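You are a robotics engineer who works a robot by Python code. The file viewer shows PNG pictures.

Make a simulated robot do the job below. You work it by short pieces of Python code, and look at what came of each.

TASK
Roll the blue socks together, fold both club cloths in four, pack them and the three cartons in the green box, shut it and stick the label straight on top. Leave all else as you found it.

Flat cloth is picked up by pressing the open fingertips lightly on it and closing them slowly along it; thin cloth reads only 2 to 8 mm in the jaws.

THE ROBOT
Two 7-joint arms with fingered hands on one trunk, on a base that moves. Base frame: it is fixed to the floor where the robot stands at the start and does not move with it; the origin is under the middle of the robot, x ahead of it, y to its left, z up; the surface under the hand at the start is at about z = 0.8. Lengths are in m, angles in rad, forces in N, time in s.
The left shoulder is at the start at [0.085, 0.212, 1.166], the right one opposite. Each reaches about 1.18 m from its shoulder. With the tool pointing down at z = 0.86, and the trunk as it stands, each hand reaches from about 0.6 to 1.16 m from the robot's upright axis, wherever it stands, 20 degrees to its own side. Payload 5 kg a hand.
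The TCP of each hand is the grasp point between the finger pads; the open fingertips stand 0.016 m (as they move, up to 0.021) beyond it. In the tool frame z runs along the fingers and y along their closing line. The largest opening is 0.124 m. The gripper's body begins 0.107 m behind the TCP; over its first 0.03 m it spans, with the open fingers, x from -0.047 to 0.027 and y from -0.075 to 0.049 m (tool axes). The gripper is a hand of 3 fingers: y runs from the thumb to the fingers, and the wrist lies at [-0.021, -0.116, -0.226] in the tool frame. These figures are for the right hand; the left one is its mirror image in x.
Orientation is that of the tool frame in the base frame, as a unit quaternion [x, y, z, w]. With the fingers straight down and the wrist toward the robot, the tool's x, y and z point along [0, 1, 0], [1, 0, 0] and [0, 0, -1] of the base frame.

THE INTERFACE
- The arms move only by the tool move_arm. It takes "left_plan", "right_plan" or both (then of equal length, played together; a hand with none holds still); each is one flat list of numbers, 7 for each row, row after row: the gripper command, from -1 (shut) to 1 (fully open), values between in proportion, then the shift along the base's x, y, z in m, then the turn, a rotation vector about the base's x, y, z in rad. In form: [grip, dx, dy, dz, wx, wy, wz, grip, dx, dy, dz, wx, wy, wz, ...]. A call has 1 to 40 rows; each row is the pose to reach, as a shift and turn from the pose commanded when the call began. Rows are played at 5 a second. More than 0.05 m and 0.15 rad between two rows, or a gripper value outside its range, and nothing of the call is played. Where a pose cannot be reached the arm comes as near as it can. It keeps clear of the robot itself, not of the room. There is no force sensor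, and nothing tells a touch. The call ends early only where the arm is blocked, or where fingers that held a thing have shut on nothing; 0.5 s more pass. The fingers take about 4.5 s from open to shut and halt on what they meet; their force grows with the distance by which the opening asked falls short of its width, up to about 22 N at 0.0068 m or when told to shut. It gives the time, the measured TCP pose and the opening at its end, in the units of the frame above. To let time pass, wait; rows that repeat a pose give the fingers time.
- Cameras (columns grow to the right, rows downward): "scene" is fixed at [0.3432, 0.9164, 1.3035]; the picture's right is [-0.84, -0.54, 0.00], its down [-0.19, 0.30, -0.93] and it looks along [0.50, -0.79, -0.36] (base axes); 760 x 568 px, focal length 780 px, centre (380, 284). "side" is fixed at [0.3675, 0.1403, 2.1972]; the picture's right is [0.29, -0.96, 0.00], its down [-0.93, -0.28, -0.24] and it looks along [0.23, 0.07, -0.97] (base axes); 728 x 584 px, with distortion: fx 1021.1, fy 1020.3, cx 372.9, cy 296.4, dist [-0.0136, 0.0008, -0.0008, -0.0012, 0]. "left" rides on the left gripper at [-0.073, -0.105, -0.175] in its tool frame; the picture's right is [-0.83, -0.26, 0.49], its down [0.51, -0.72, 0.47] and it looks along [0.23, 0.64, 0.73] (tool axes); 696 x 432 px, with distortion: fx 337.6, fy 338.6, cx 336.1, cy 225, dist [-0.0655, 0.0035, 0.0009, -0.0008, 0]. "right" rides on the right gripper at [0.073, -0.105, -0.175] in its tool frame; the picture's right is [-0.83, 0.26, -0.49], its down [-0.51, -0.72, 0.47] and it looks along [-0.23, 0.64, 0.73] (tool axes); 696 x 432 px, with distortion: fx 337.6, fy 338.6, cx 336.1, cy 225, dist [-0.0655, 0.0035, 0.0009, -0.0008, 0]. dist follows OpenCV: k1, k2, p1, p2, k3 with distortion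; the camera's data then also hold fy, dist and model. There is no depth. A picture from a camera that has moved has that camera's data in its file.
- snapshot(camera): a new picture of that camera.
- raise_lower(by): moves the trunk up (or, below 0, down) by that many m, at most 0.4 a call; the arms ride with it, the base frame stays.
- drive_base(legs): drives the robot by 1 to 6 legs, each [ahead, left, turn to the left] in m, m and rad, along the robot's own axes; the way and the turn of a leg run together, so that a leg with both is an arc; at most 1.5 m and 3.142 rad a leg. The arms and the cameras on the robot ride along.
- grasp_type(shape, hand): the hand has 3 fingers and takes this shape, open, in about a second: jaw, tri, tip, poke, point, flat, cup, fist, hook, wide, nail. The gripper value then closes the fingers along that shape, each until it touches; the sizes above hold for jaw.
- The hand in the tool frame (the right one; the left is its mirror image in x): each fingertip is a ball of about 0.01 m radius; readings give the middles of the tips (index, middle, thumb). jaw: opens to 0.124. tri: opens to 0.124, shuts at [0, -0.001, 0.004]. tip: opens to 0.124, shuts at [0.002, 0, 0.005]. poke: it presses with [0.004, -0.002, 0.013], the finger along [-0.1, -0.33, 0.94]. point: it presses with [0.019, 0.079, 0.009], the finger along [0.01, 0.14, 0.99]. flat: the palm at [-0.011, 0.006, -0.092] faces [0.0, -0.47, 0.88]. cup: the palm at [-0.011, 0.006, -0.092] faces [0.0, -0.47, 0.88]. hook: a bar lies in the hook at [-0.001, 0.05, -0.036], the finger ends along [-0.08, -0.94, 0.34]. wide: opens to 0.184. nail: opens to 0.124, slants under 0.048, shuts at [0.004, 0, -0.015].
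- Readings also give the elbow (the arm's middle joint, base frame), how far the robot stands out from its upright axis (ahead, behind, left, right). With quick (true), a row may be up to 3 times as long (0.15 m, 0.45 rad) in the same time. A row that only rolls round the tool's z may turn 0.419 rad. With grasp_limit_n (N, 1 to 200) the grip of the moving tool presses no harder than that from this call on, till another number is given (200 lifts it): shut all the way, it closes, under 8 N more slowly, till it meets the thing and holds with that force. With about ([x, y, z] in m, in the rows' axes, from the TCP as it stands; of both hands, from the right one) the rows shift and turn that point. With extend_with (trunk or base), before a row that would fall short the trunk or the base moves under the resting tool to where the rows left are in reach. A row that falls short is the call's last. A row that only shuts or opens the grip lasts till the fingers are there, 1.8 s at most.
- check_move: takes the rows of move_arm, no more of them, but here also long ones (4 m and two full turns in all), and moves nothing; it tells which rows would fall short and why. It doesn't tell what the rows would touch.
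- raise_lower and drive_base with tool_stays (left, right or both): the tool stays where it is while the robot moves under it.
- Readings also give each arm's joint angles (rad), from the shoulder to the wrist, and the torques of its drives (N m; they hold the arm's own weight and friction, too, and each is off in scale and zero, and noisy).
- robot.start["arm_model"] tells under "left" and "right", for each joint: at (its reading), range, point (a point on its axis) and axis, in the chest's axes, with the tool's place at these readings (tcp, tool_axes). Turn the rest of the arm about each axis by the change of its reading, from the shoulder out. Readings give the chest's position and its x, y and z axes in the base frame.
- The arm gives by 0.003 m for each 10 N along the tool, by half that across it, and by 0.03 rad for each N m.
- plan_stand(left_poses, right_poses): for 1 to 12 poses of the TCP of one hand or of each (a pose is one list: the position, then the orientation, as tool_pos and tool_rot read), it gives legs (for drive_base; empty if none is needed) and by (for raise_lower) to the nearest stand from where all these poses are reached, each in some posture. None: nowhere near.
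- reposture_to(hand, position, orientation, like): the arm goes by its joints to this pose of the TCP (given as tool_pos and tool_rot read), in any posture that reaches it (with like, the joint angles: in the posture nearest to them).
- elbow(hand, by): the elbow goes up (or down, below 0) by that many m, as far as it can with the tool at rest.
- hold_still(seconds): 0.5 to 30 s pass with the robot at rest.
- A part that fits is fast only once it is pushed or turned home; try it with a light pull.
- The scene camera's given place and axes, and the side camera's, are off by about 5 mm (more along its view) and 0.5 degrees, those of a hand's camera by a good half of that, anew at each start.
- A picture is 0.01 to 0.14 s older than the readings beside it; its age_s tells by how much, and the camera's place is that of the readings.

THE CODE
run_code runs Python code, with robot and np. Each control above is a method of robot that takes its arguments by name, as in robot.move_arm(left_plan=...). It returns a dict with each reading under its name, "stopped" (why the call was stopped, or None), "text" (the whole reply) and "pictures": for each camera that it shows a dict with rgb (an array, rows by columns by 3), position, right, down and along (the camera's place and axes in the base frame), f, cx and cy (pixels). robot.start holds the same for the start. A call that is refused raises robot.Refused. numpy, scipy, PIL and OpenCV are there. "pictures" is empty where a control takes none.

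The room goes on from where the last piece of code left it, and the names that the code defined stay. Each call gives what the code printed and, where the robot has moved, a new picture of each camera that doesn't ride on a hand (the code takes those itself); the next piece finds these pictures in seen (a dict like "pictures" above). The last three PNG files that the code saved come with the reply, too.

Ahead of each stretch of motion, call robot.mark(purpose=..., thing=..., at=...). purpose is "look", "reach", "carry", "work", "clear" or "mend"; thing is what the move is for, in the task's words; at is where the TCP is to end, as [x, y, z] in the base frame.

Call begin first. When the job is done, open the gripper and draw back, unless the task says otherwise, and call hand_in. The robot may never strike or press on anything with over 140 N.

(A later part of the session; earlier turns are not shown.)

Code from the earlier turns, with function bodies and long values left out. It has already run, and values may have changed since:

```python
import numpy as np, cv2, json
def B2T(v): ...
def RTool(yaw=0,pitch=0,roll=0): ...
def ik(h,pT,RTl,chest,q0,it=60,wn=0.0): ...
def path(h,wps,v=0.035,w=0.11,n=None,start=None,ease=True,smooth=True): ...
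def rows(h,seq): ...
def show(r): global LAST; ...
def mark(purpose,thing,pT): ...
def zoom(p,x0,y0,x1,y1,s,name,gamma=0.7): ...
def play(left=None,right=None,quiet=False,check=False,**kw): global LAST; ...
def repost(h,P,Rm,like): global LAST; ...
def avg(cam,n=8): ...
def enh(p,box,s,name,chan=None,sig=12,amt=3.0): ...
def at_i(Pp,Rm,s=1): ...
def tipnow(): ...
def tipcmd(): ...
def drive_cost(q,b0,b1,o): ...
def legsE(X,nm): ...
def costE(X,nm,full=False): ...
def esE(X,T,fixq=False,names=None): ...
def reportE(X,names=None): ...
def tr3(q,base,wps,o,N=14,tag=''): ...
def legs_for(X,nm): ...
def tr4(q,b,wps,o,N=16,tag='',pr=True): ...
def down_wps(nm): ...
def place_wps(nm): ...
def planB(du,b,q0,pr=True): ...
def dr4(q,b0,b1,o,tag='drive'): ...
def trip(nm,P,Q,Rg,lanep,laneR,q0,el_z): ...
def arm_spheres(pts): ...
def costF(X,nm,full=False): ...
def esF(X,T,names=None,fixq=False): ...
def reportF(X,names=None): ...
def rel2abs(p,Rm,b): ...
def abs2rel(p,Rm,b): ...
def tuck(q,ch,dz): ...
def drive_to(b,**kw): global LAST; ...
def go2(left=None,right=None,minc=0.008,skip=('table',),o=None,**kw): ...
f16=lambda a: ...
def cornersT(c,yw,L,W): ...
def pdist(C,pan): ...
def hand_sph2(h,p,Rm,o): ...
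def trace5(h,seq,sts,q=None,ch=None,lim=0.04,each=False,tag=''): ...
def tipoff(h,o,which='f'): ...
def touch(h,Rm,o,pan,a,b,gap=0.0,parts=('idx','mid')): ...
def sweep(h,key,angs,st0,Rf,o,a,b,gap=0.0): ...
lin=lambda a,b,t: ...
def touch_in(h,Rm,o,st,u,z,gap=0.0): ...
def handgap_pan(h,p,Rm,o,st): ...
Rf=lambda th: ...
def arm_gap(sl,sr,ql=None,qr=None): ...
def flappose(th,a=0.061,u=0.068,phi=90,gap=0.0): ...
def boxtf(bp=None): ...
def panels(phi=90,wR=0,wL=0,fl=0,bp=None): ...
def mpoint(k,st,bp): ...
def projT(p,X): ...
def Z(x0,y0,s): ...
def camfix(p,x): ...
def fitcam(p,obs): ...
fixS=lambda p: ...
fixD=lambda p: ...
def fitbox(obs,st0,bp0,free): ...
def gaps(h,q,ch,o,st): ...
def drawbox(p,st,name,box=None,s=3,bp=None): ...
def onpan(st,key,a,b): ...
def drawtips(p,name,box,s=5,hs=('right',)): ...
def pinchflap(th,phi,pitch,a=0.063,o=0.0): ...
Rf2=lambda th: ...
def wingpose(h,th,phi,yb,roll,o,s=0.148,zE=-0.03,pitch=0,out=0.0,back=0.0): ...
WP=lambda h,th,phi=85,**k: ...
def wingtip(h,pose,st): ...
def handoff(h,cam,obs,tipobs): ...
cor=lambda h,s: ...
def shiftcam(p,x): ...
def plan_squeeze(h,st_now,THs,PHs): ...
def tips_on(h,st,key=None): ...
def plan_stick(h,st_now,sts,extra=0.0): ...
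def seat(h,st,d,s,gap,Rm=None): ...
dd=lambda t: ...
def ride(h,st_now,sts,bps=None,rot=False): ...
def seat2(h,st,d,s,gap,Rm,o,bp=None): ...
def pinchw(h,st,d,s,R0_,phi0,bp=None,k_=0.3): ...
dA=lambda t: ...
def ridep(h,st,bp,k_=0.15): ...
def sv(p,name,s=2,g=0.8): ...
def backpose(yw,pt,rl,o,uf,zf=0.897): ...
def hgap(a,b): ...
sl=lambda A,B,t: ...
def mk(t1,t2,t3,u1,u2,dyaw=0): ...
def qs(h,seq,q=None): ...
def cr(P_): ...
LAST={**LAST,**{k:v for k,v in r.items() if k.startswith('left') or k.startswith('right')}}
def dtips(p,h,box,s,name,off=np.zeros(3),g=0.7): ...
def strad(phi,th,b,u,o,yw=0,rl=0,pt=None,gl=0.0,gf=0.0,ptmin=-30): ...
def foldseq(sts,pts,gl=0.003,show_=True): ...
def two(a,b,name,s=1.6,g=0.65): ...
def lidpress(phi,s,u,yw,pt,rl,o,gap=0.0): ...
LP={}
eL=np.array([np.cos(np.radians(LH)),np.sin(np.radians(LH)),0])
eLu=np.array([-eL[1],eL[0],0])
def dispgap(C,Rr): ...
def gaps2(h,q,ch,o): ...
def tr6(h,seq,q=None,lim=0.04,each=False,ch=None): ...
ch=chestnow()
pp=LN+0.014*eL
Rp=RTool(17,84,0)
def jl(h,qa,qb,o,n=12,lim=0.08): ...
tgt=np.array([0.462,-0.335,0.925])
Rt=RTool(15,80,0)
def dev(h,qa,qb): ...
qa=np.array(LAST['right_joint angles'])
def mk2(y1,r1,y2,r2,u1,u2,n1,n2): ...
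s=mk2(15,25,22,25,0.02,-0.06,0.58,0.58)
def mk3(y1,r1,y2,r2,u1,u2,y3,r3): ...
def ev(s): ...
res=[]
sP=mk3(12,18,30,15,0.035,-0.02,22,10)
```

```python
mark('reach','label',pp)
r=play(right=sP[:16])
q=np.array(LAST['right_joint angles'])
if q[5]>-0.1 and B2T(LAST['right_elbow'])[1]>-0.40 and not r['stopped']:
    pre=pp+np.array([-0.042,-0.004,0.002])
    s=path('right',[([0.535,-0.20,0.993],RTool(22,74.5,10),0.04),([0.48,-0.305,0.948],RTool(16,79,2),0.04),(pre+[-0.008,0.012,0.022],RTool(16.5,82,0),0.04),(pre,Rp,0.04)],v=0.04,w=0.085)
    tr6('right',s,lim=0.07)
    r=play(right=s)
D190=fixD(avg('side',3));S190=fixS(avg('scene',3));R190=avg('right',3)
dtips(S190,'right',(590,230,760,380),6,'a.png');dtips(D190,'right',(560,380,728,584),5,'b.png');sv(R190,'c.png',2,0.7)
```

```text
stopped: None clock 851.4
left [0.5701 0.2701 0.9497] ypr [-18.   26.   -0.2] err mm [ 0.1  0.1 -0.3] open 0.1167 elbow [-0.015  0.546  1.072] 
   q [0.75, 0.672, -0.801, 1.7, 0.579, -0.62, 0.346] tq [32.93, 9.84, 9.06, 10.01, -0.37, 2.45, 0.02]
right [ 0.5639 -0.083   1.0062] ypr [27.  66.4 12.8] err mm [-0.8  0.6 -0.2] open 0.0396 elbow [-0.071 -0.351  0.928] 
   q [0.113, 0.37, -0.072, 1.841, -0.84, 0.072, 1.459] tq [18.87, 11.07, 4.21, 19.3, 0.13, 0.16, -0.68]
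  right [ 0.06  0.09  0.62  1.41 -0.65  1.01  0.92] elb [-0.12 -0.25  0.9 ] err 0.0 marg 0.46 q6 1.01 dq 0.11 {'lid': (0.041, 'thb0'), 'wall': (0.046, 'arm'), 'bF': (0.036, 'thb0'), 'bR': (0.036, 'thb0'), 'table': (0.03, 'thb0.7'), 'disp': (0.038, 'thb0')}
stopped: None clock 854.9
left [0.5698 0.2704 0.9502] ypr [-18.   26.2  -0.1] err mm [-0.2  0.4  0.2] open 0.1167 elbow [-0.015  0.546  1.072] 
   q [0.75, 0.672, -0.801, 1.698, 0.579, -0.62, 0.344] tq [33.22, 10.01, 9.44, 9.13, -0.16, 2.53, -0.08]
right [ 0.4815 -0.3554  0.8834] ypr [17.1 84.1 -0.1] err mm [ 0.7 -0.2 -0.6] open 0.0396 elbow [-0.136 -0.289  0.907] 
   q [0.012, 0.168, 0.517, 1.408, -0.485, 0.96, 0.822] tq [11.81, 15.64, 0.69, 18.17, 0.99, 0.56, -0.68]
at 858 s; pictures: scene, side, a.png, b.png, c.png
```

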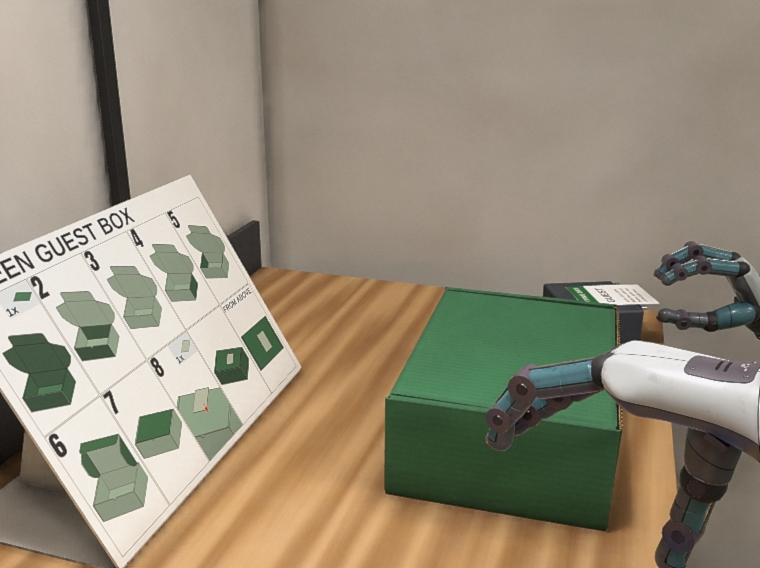

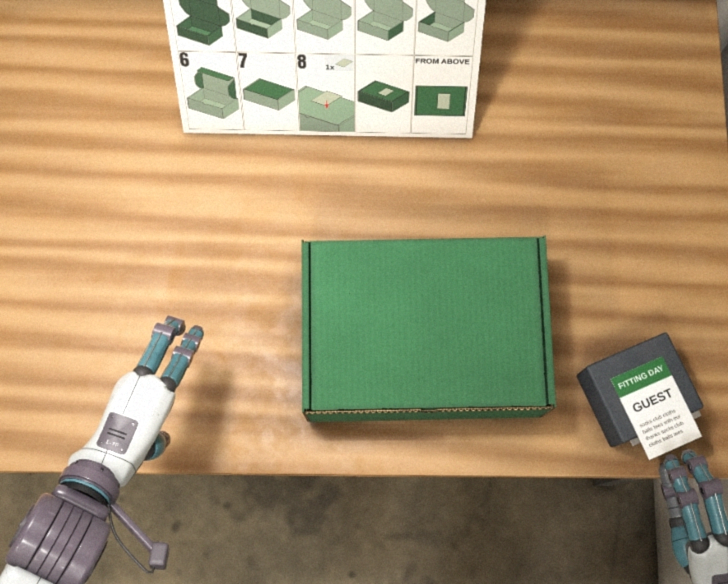

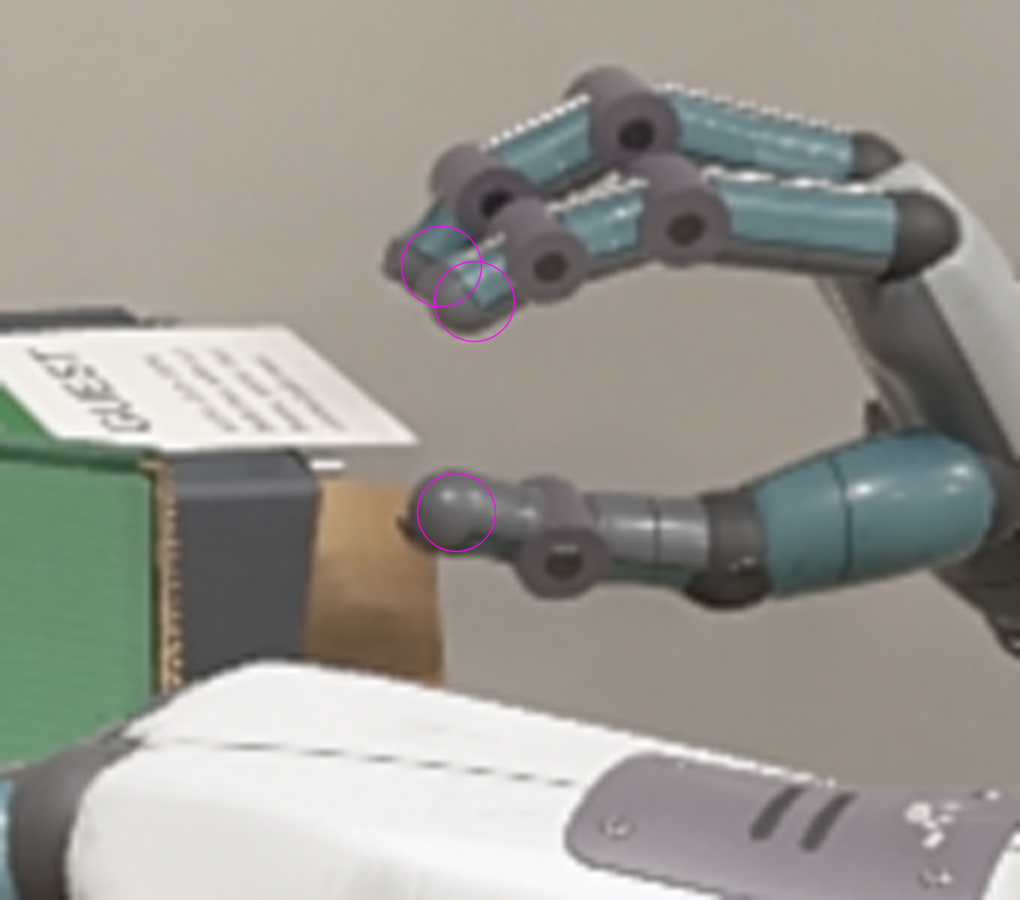

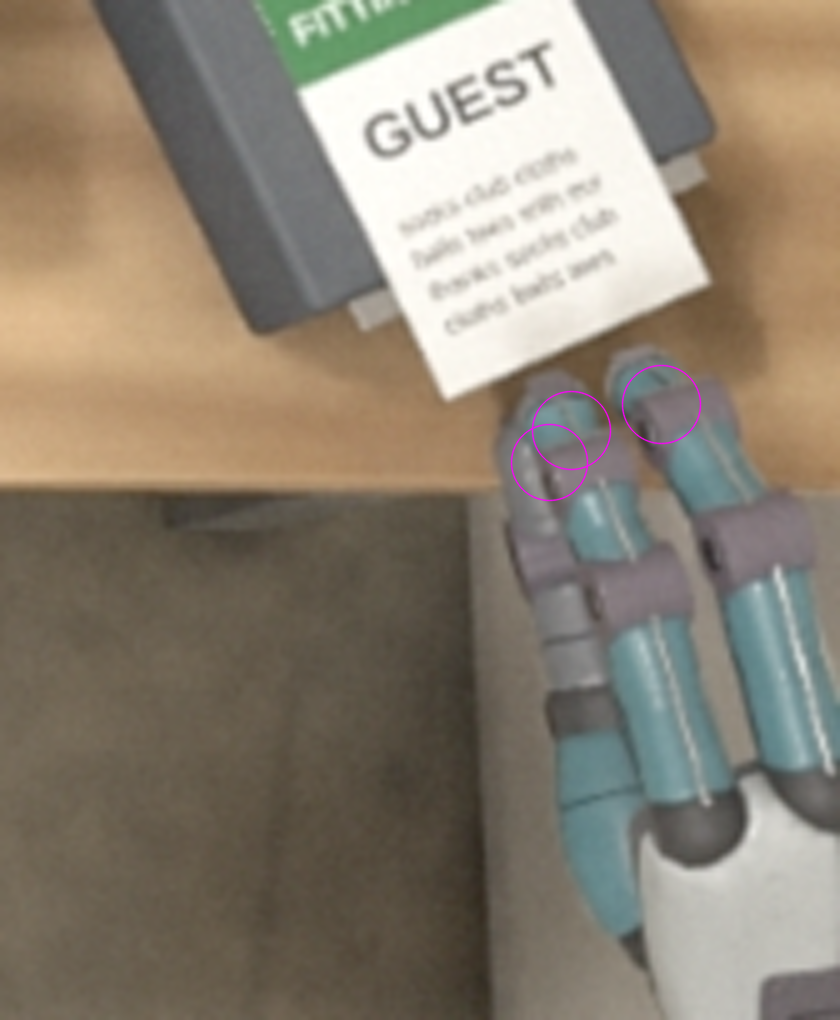

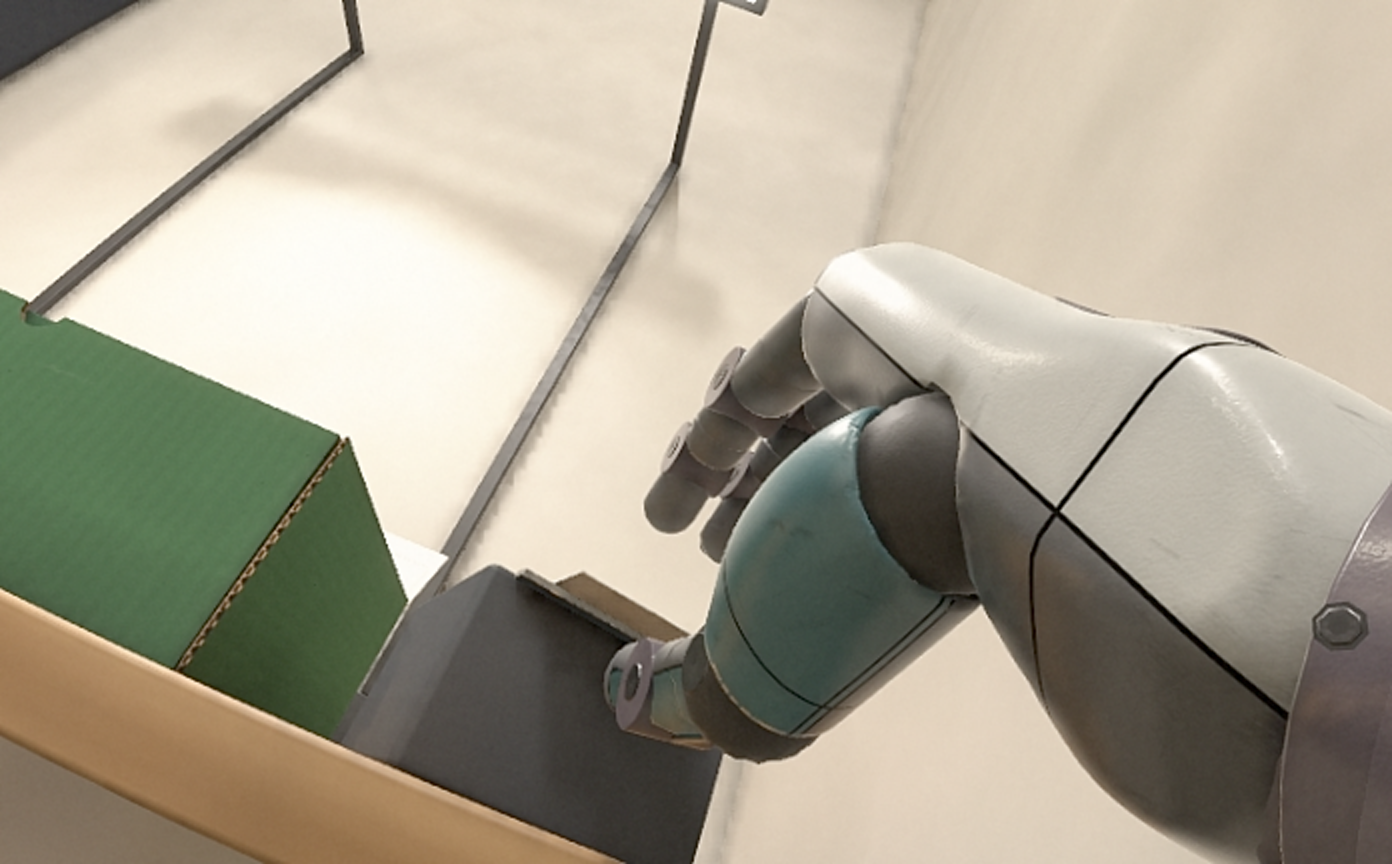

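```python
OFFL=np.array([0.0025,0.004,0.002])
for off in (np.zeros(3),OFFL): print([np.round(2*projT(R190,LP[k]-off)) for k in ('nearL','plateL')])
pg=pp-0.0045*Rp[:,2]-OFFL+[0,0,0.0003]+0.002*eLu
s=path('right',[(pg,Rp,0.03)],n=4);s=[(p,a,0.03) for p,a,o in s];tr6('right',[(p+OFFL,a,o) for p,a,o in s],lim=0.06)
mark('reach','label',pg)
r=play(right=s,quiet=True)
R191=avg('right',2);S191=fixS(avg('scene',3));D191=fixD(avg('side',3))
dtips(S191,'right',(590,230,760,380),6,'a.png',OFFL);dtips(D191,'right',(560,380,728,584),5,'b.png',OFFL);zoom(R191,220,200,440,400,5,'c.png',0.6);show(r)
```

```text
[array([574., 574.]), array([516., 572.])]
[array([583., 581.]), array([524., 579.])]
  right [ 0.08  0.18  0.5   1.34 -0.5   0.95  0.81] elb [-0.1  -0.29  0.91] err 0.0001 marg 0.57 q6 0.95 dq 0.02 {'wall': (0.05, 'arm'), 'table': (0.02, 'thb2'), 'disp': (0.013, 'thb0')}
stopped: None clock 860.0
left [0.5698 0.2704 0.95  ] ypr [-18.   26.2  -0.1] err mm [-0.2  0.4  0. ] open 0.1167 elbow [-0.015  0.546  1.072] 
   q [0.75, 0.672, -0.801, 1.698, 0.579, -0.62, 0.344] tq [33.39, 9.91, 9.37, 9.17, -0.26, 2.48, -0.13]
right [ 0.5151 -0.355   0.8815] ypr [17.1 83.9 -0.1] err mm [-0.1 -0.3  0.7] open 0.0285 elbow [-0.104 -0.293  0.908] 
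   q [0.079, 0.19, 0.496, 1.335, -0.487, 0.96, 0.806] tq [14.12, 16.57, 0.77, 18.57, 0.95, 0.58, -0.64]
at 863 s; pictures: scene, side, a.png, b.png, c.png
```

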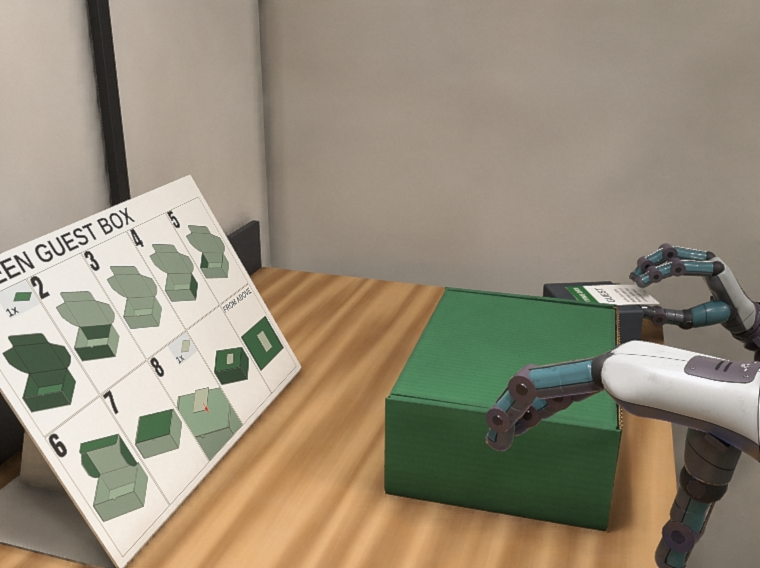

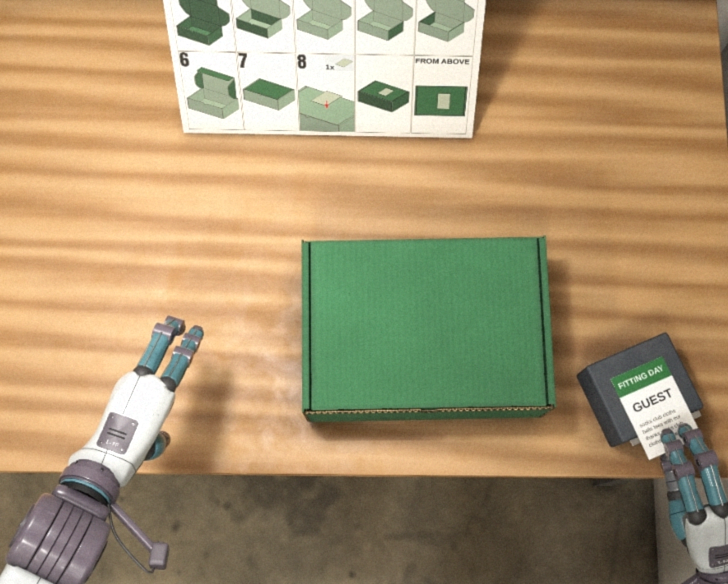

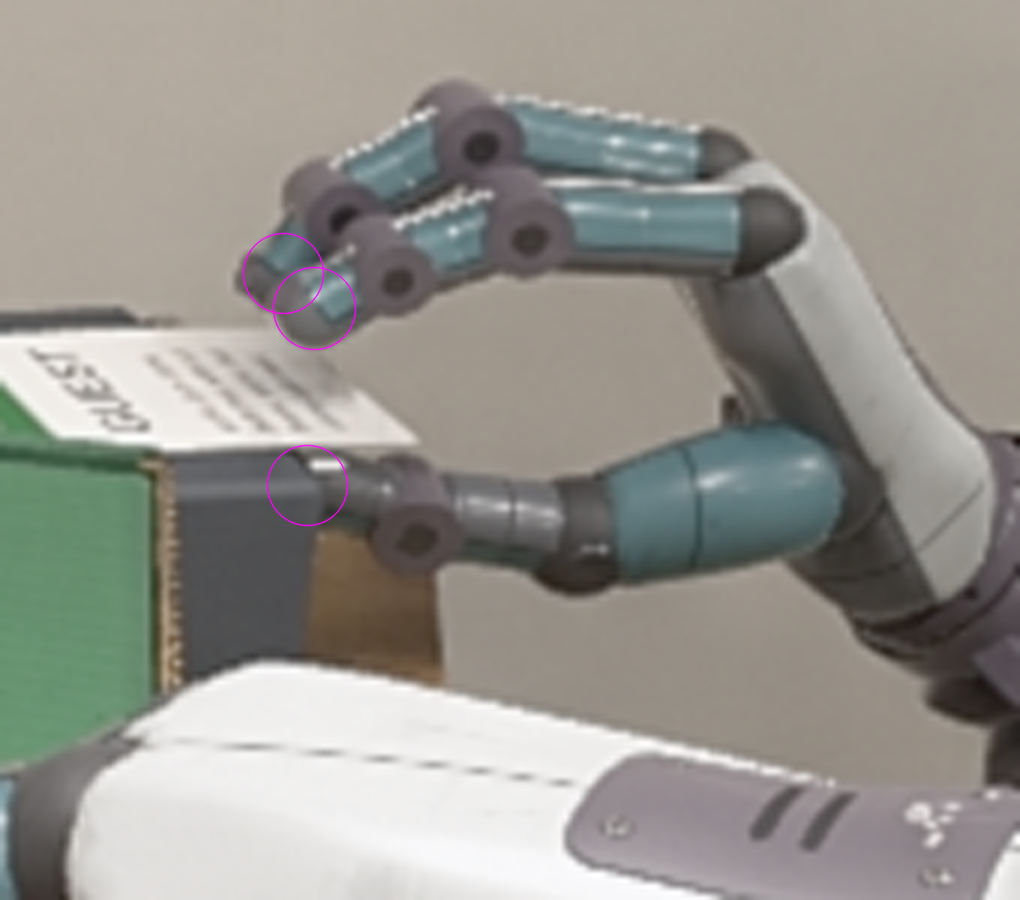

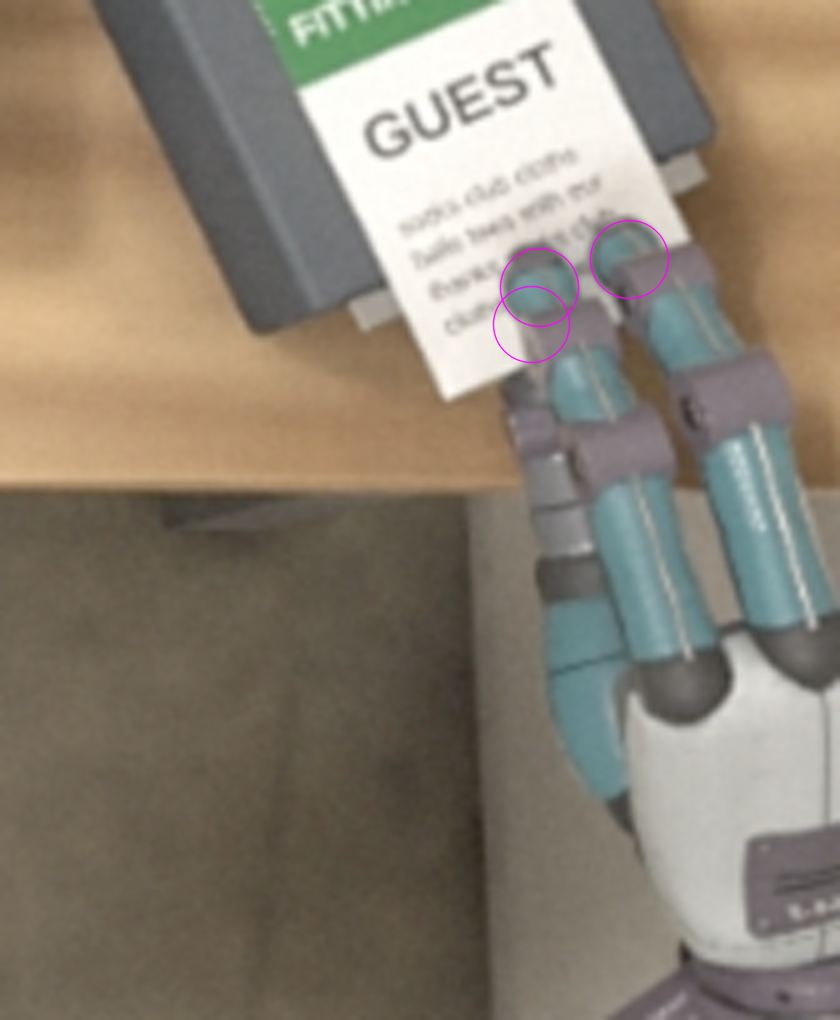

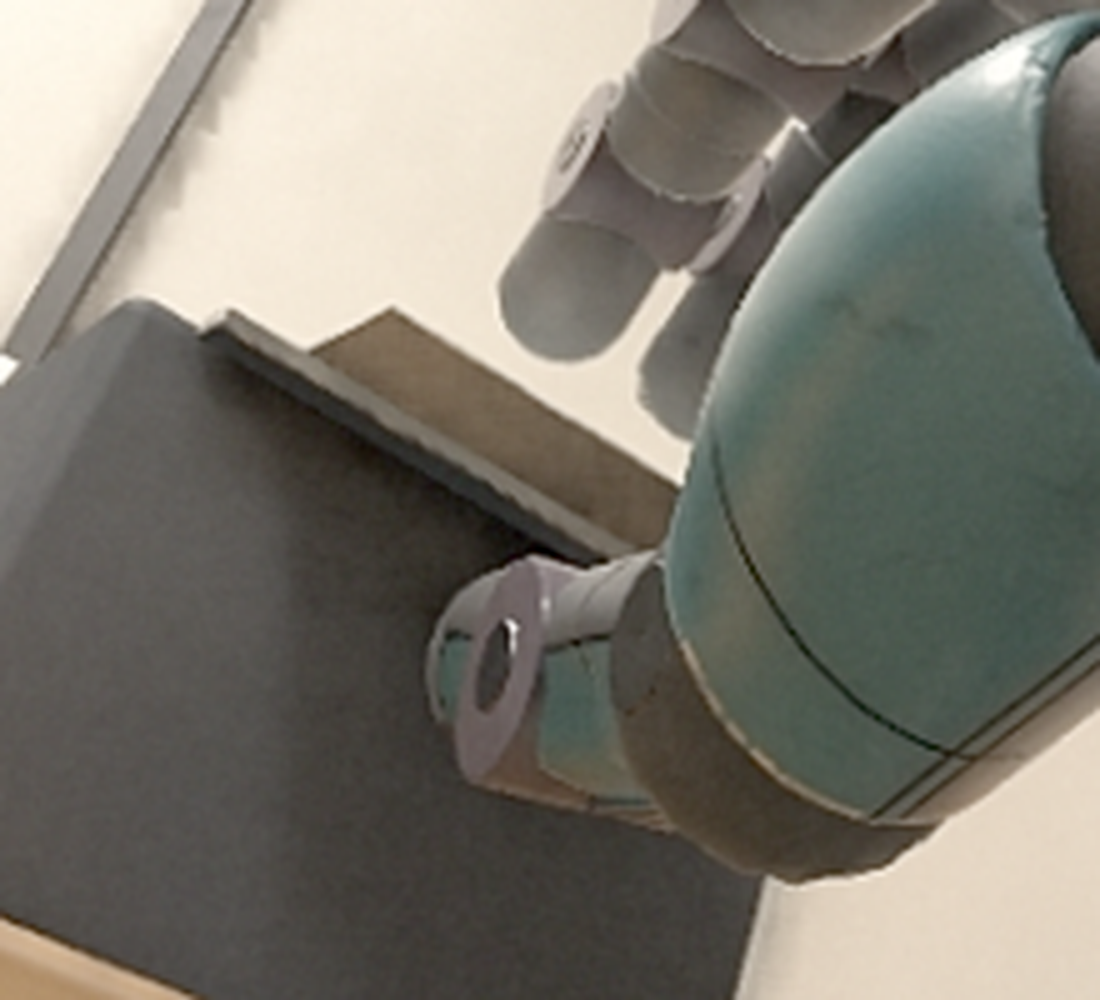

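```python
r=play(right=[(pg,Rp,0.0)]*2)
print(LAST['right_fingertips'])
R192=avg('right',2);S192=fixS(avg('scene',3));D192=fixD(avg('side',3))
dtips(S192,'right',(590,230,760,380),6,'a.png',OFFL);zoom(D192,560,320,728,520,5,'b.png',0.8);zoom(R192,220,200,440,400,5,'c.png',0.6)
```

```text
stopped: None clock 866.6
left [0.5697 0.2705 0.95  ] ypr [-18.   26.2  -0.1] err mm [-0.3  0.5  0. ] open 0.1167 elbow [-0.015  0.546  1.072] 
   q [0.75, 0.672, -0.801, 1.698, 0.579, -0.62, 0.344] tq [32.39, 9.09, 7.83, 8.94, -0.18, 2.54, -0.14]
right [ 0.5153 -0.3549  0.8819] ypr [17.1 84.1 -0.1] err mm [ 0.  -0.3  1.1] open 0.0 elbow [-0.103 -0.292  0.908] 
   q [0.079, 0.19, 0.497, 1.333, -0.485, 0.96, 0.806] tq [12.59, 15.68, 0.49, 16.52, 0.5, 0.32, -0.69]
[[0.0079, 0.0063, 0.0049], [-0.0164, 0.008, 0.004], [0.0006, -0.0095, 0.0028]]
at 869 s; pictures: scene, side, a.png, b.png, c.png
```

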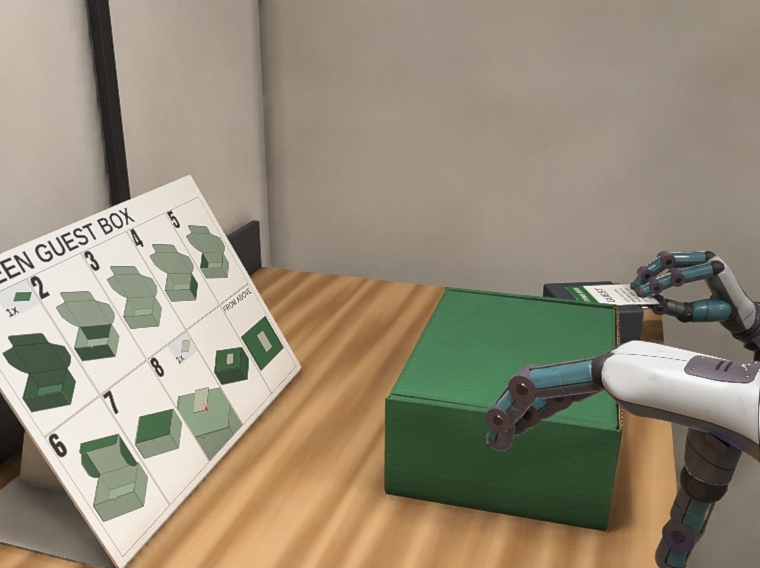

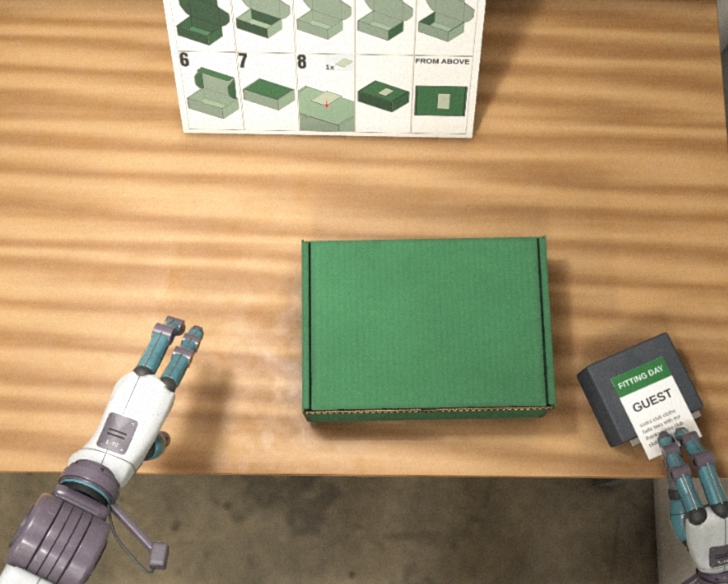

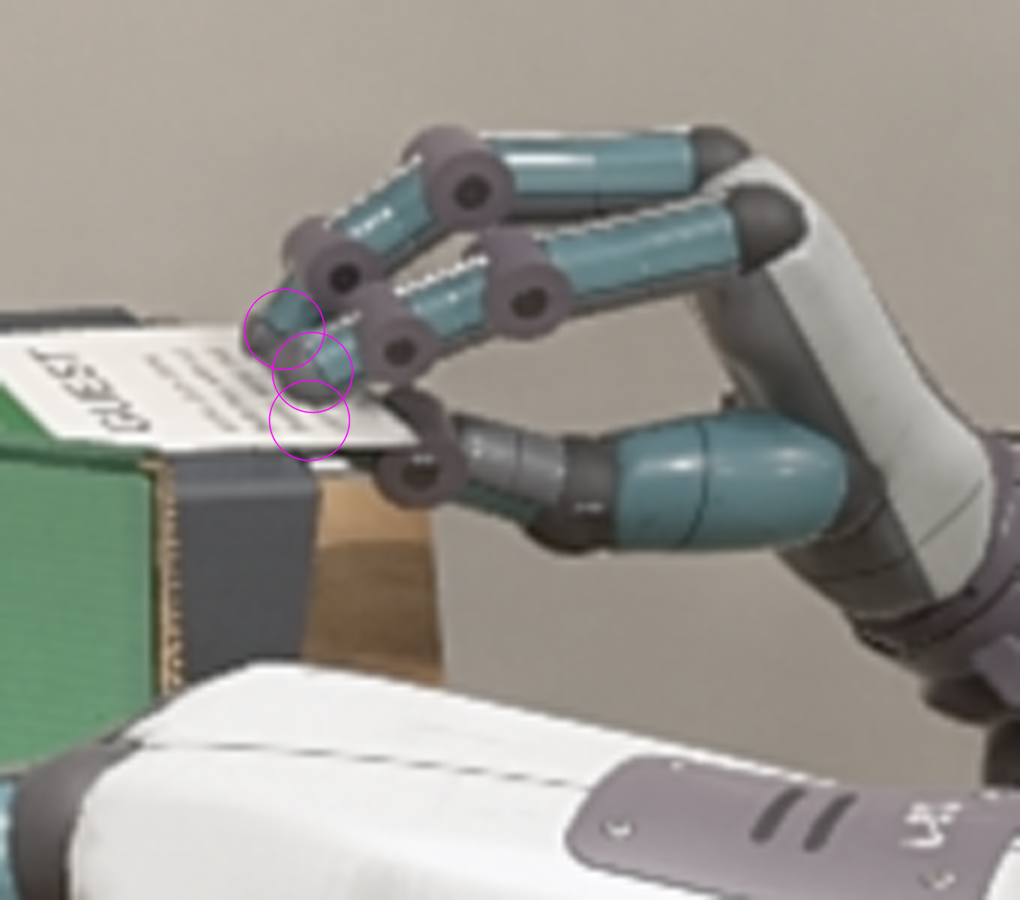

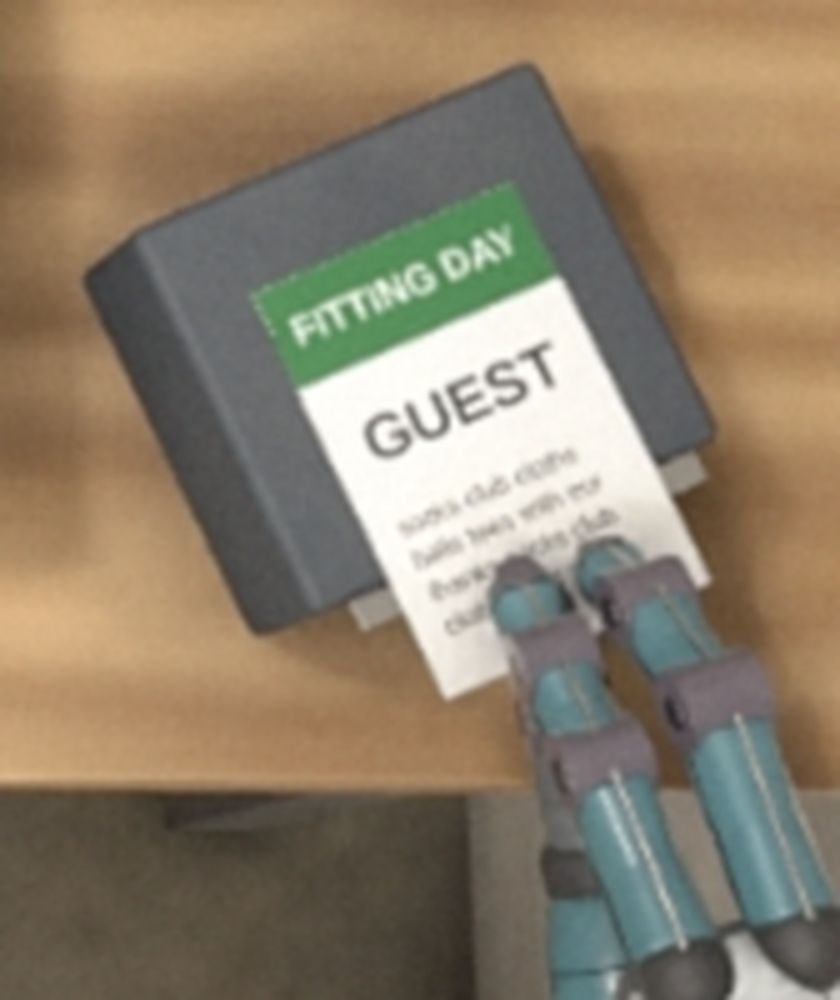

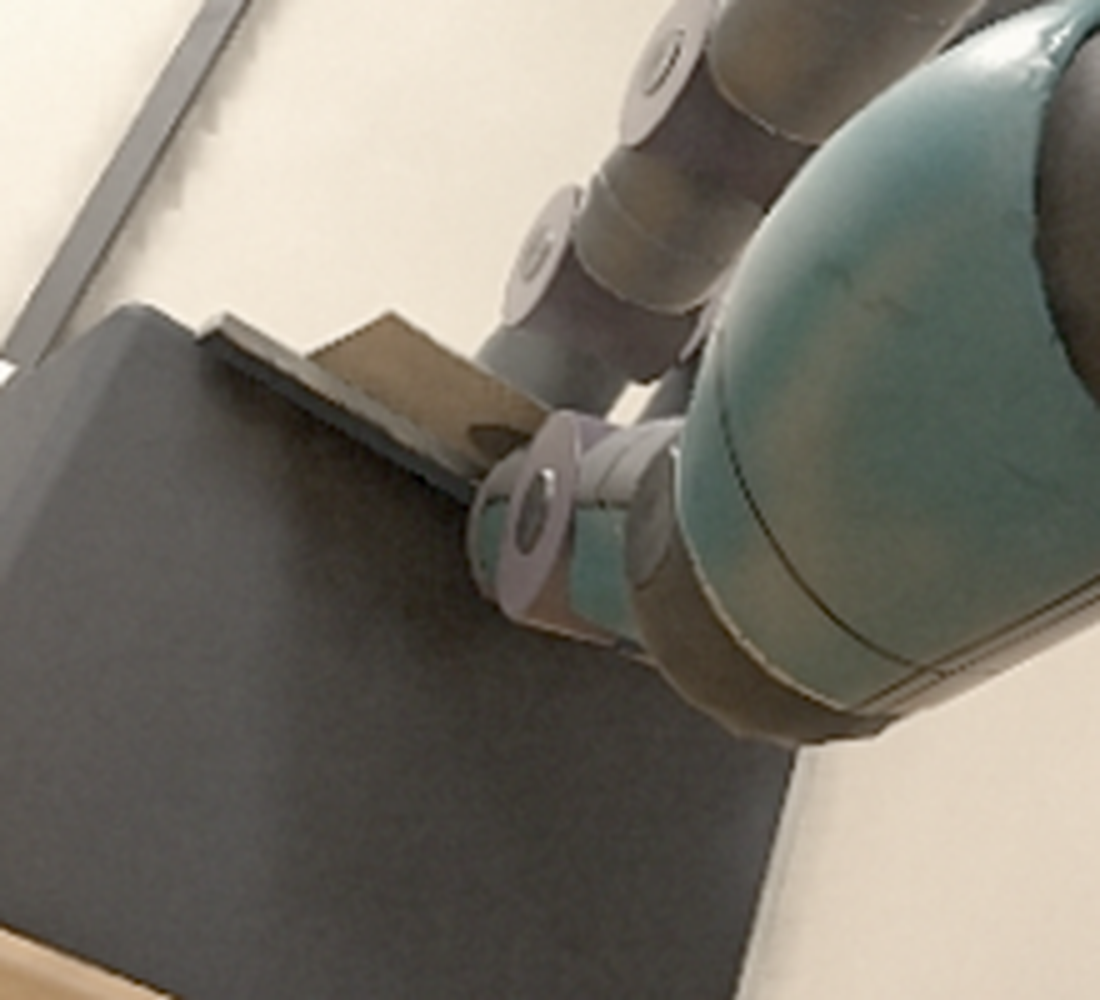

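```python
s=[(pg-a*eL+[0,0,b],Rp,0.0) for a,b in [(0.0015,0.002),(0.003,0.005),(0.0045,0.009),(0.006,0.014)]]
mark('work','label',s[-1][0])
r=play(right=s)
print(LAST['right_fingertips'])
R193=avg('right',2);S193=fixS(avg('scene',3));D193=fixD(avg('side',3))
zoom(S193,530,230,760,380,5,'a.png',0.8);zoom(D193,560,320,728,520,5,'b.png',0.8);zoom(R193,220,200,440,400,5,'c.png',0.6)
```

```text
stopped: None clock 870.9
left [0.5701 0.2705 0.9502] ypr [-18.   26.2  -0.1] err mm [0.1 0.5 0.2] open 0.1167 elbow [-0.015  0.546  1.072] 
   q [0.752, 0.672, -0.801, 1.7, 0.579, -0.62, 0.344] tq [33.28, 9.2, 9.24, 8.7, -0.17, 2.34, 0.0]
right [ 0.5093 -0.3567  0.8946] ypr [17.  83.9 -0. ] err mm [-0.4  0.3 -0.2] open 0.0 elbow [-0.113 -0.295  0.909] 
   q [0.056, 0.192, 0.497, 1.384, -0.483, 0.93, 0.826] tq [13.57, 15.61, 1.29, 18.46, 1.01, 0.65, -0.64]
[[0.0087, 0.0064, 0.005], [-0.0153, 0.0079, 0.0044], [-0.0001, -0.0076, 0.0033]]
at 874 s; pictures: scene, side, a.png, b.png, c.png
```

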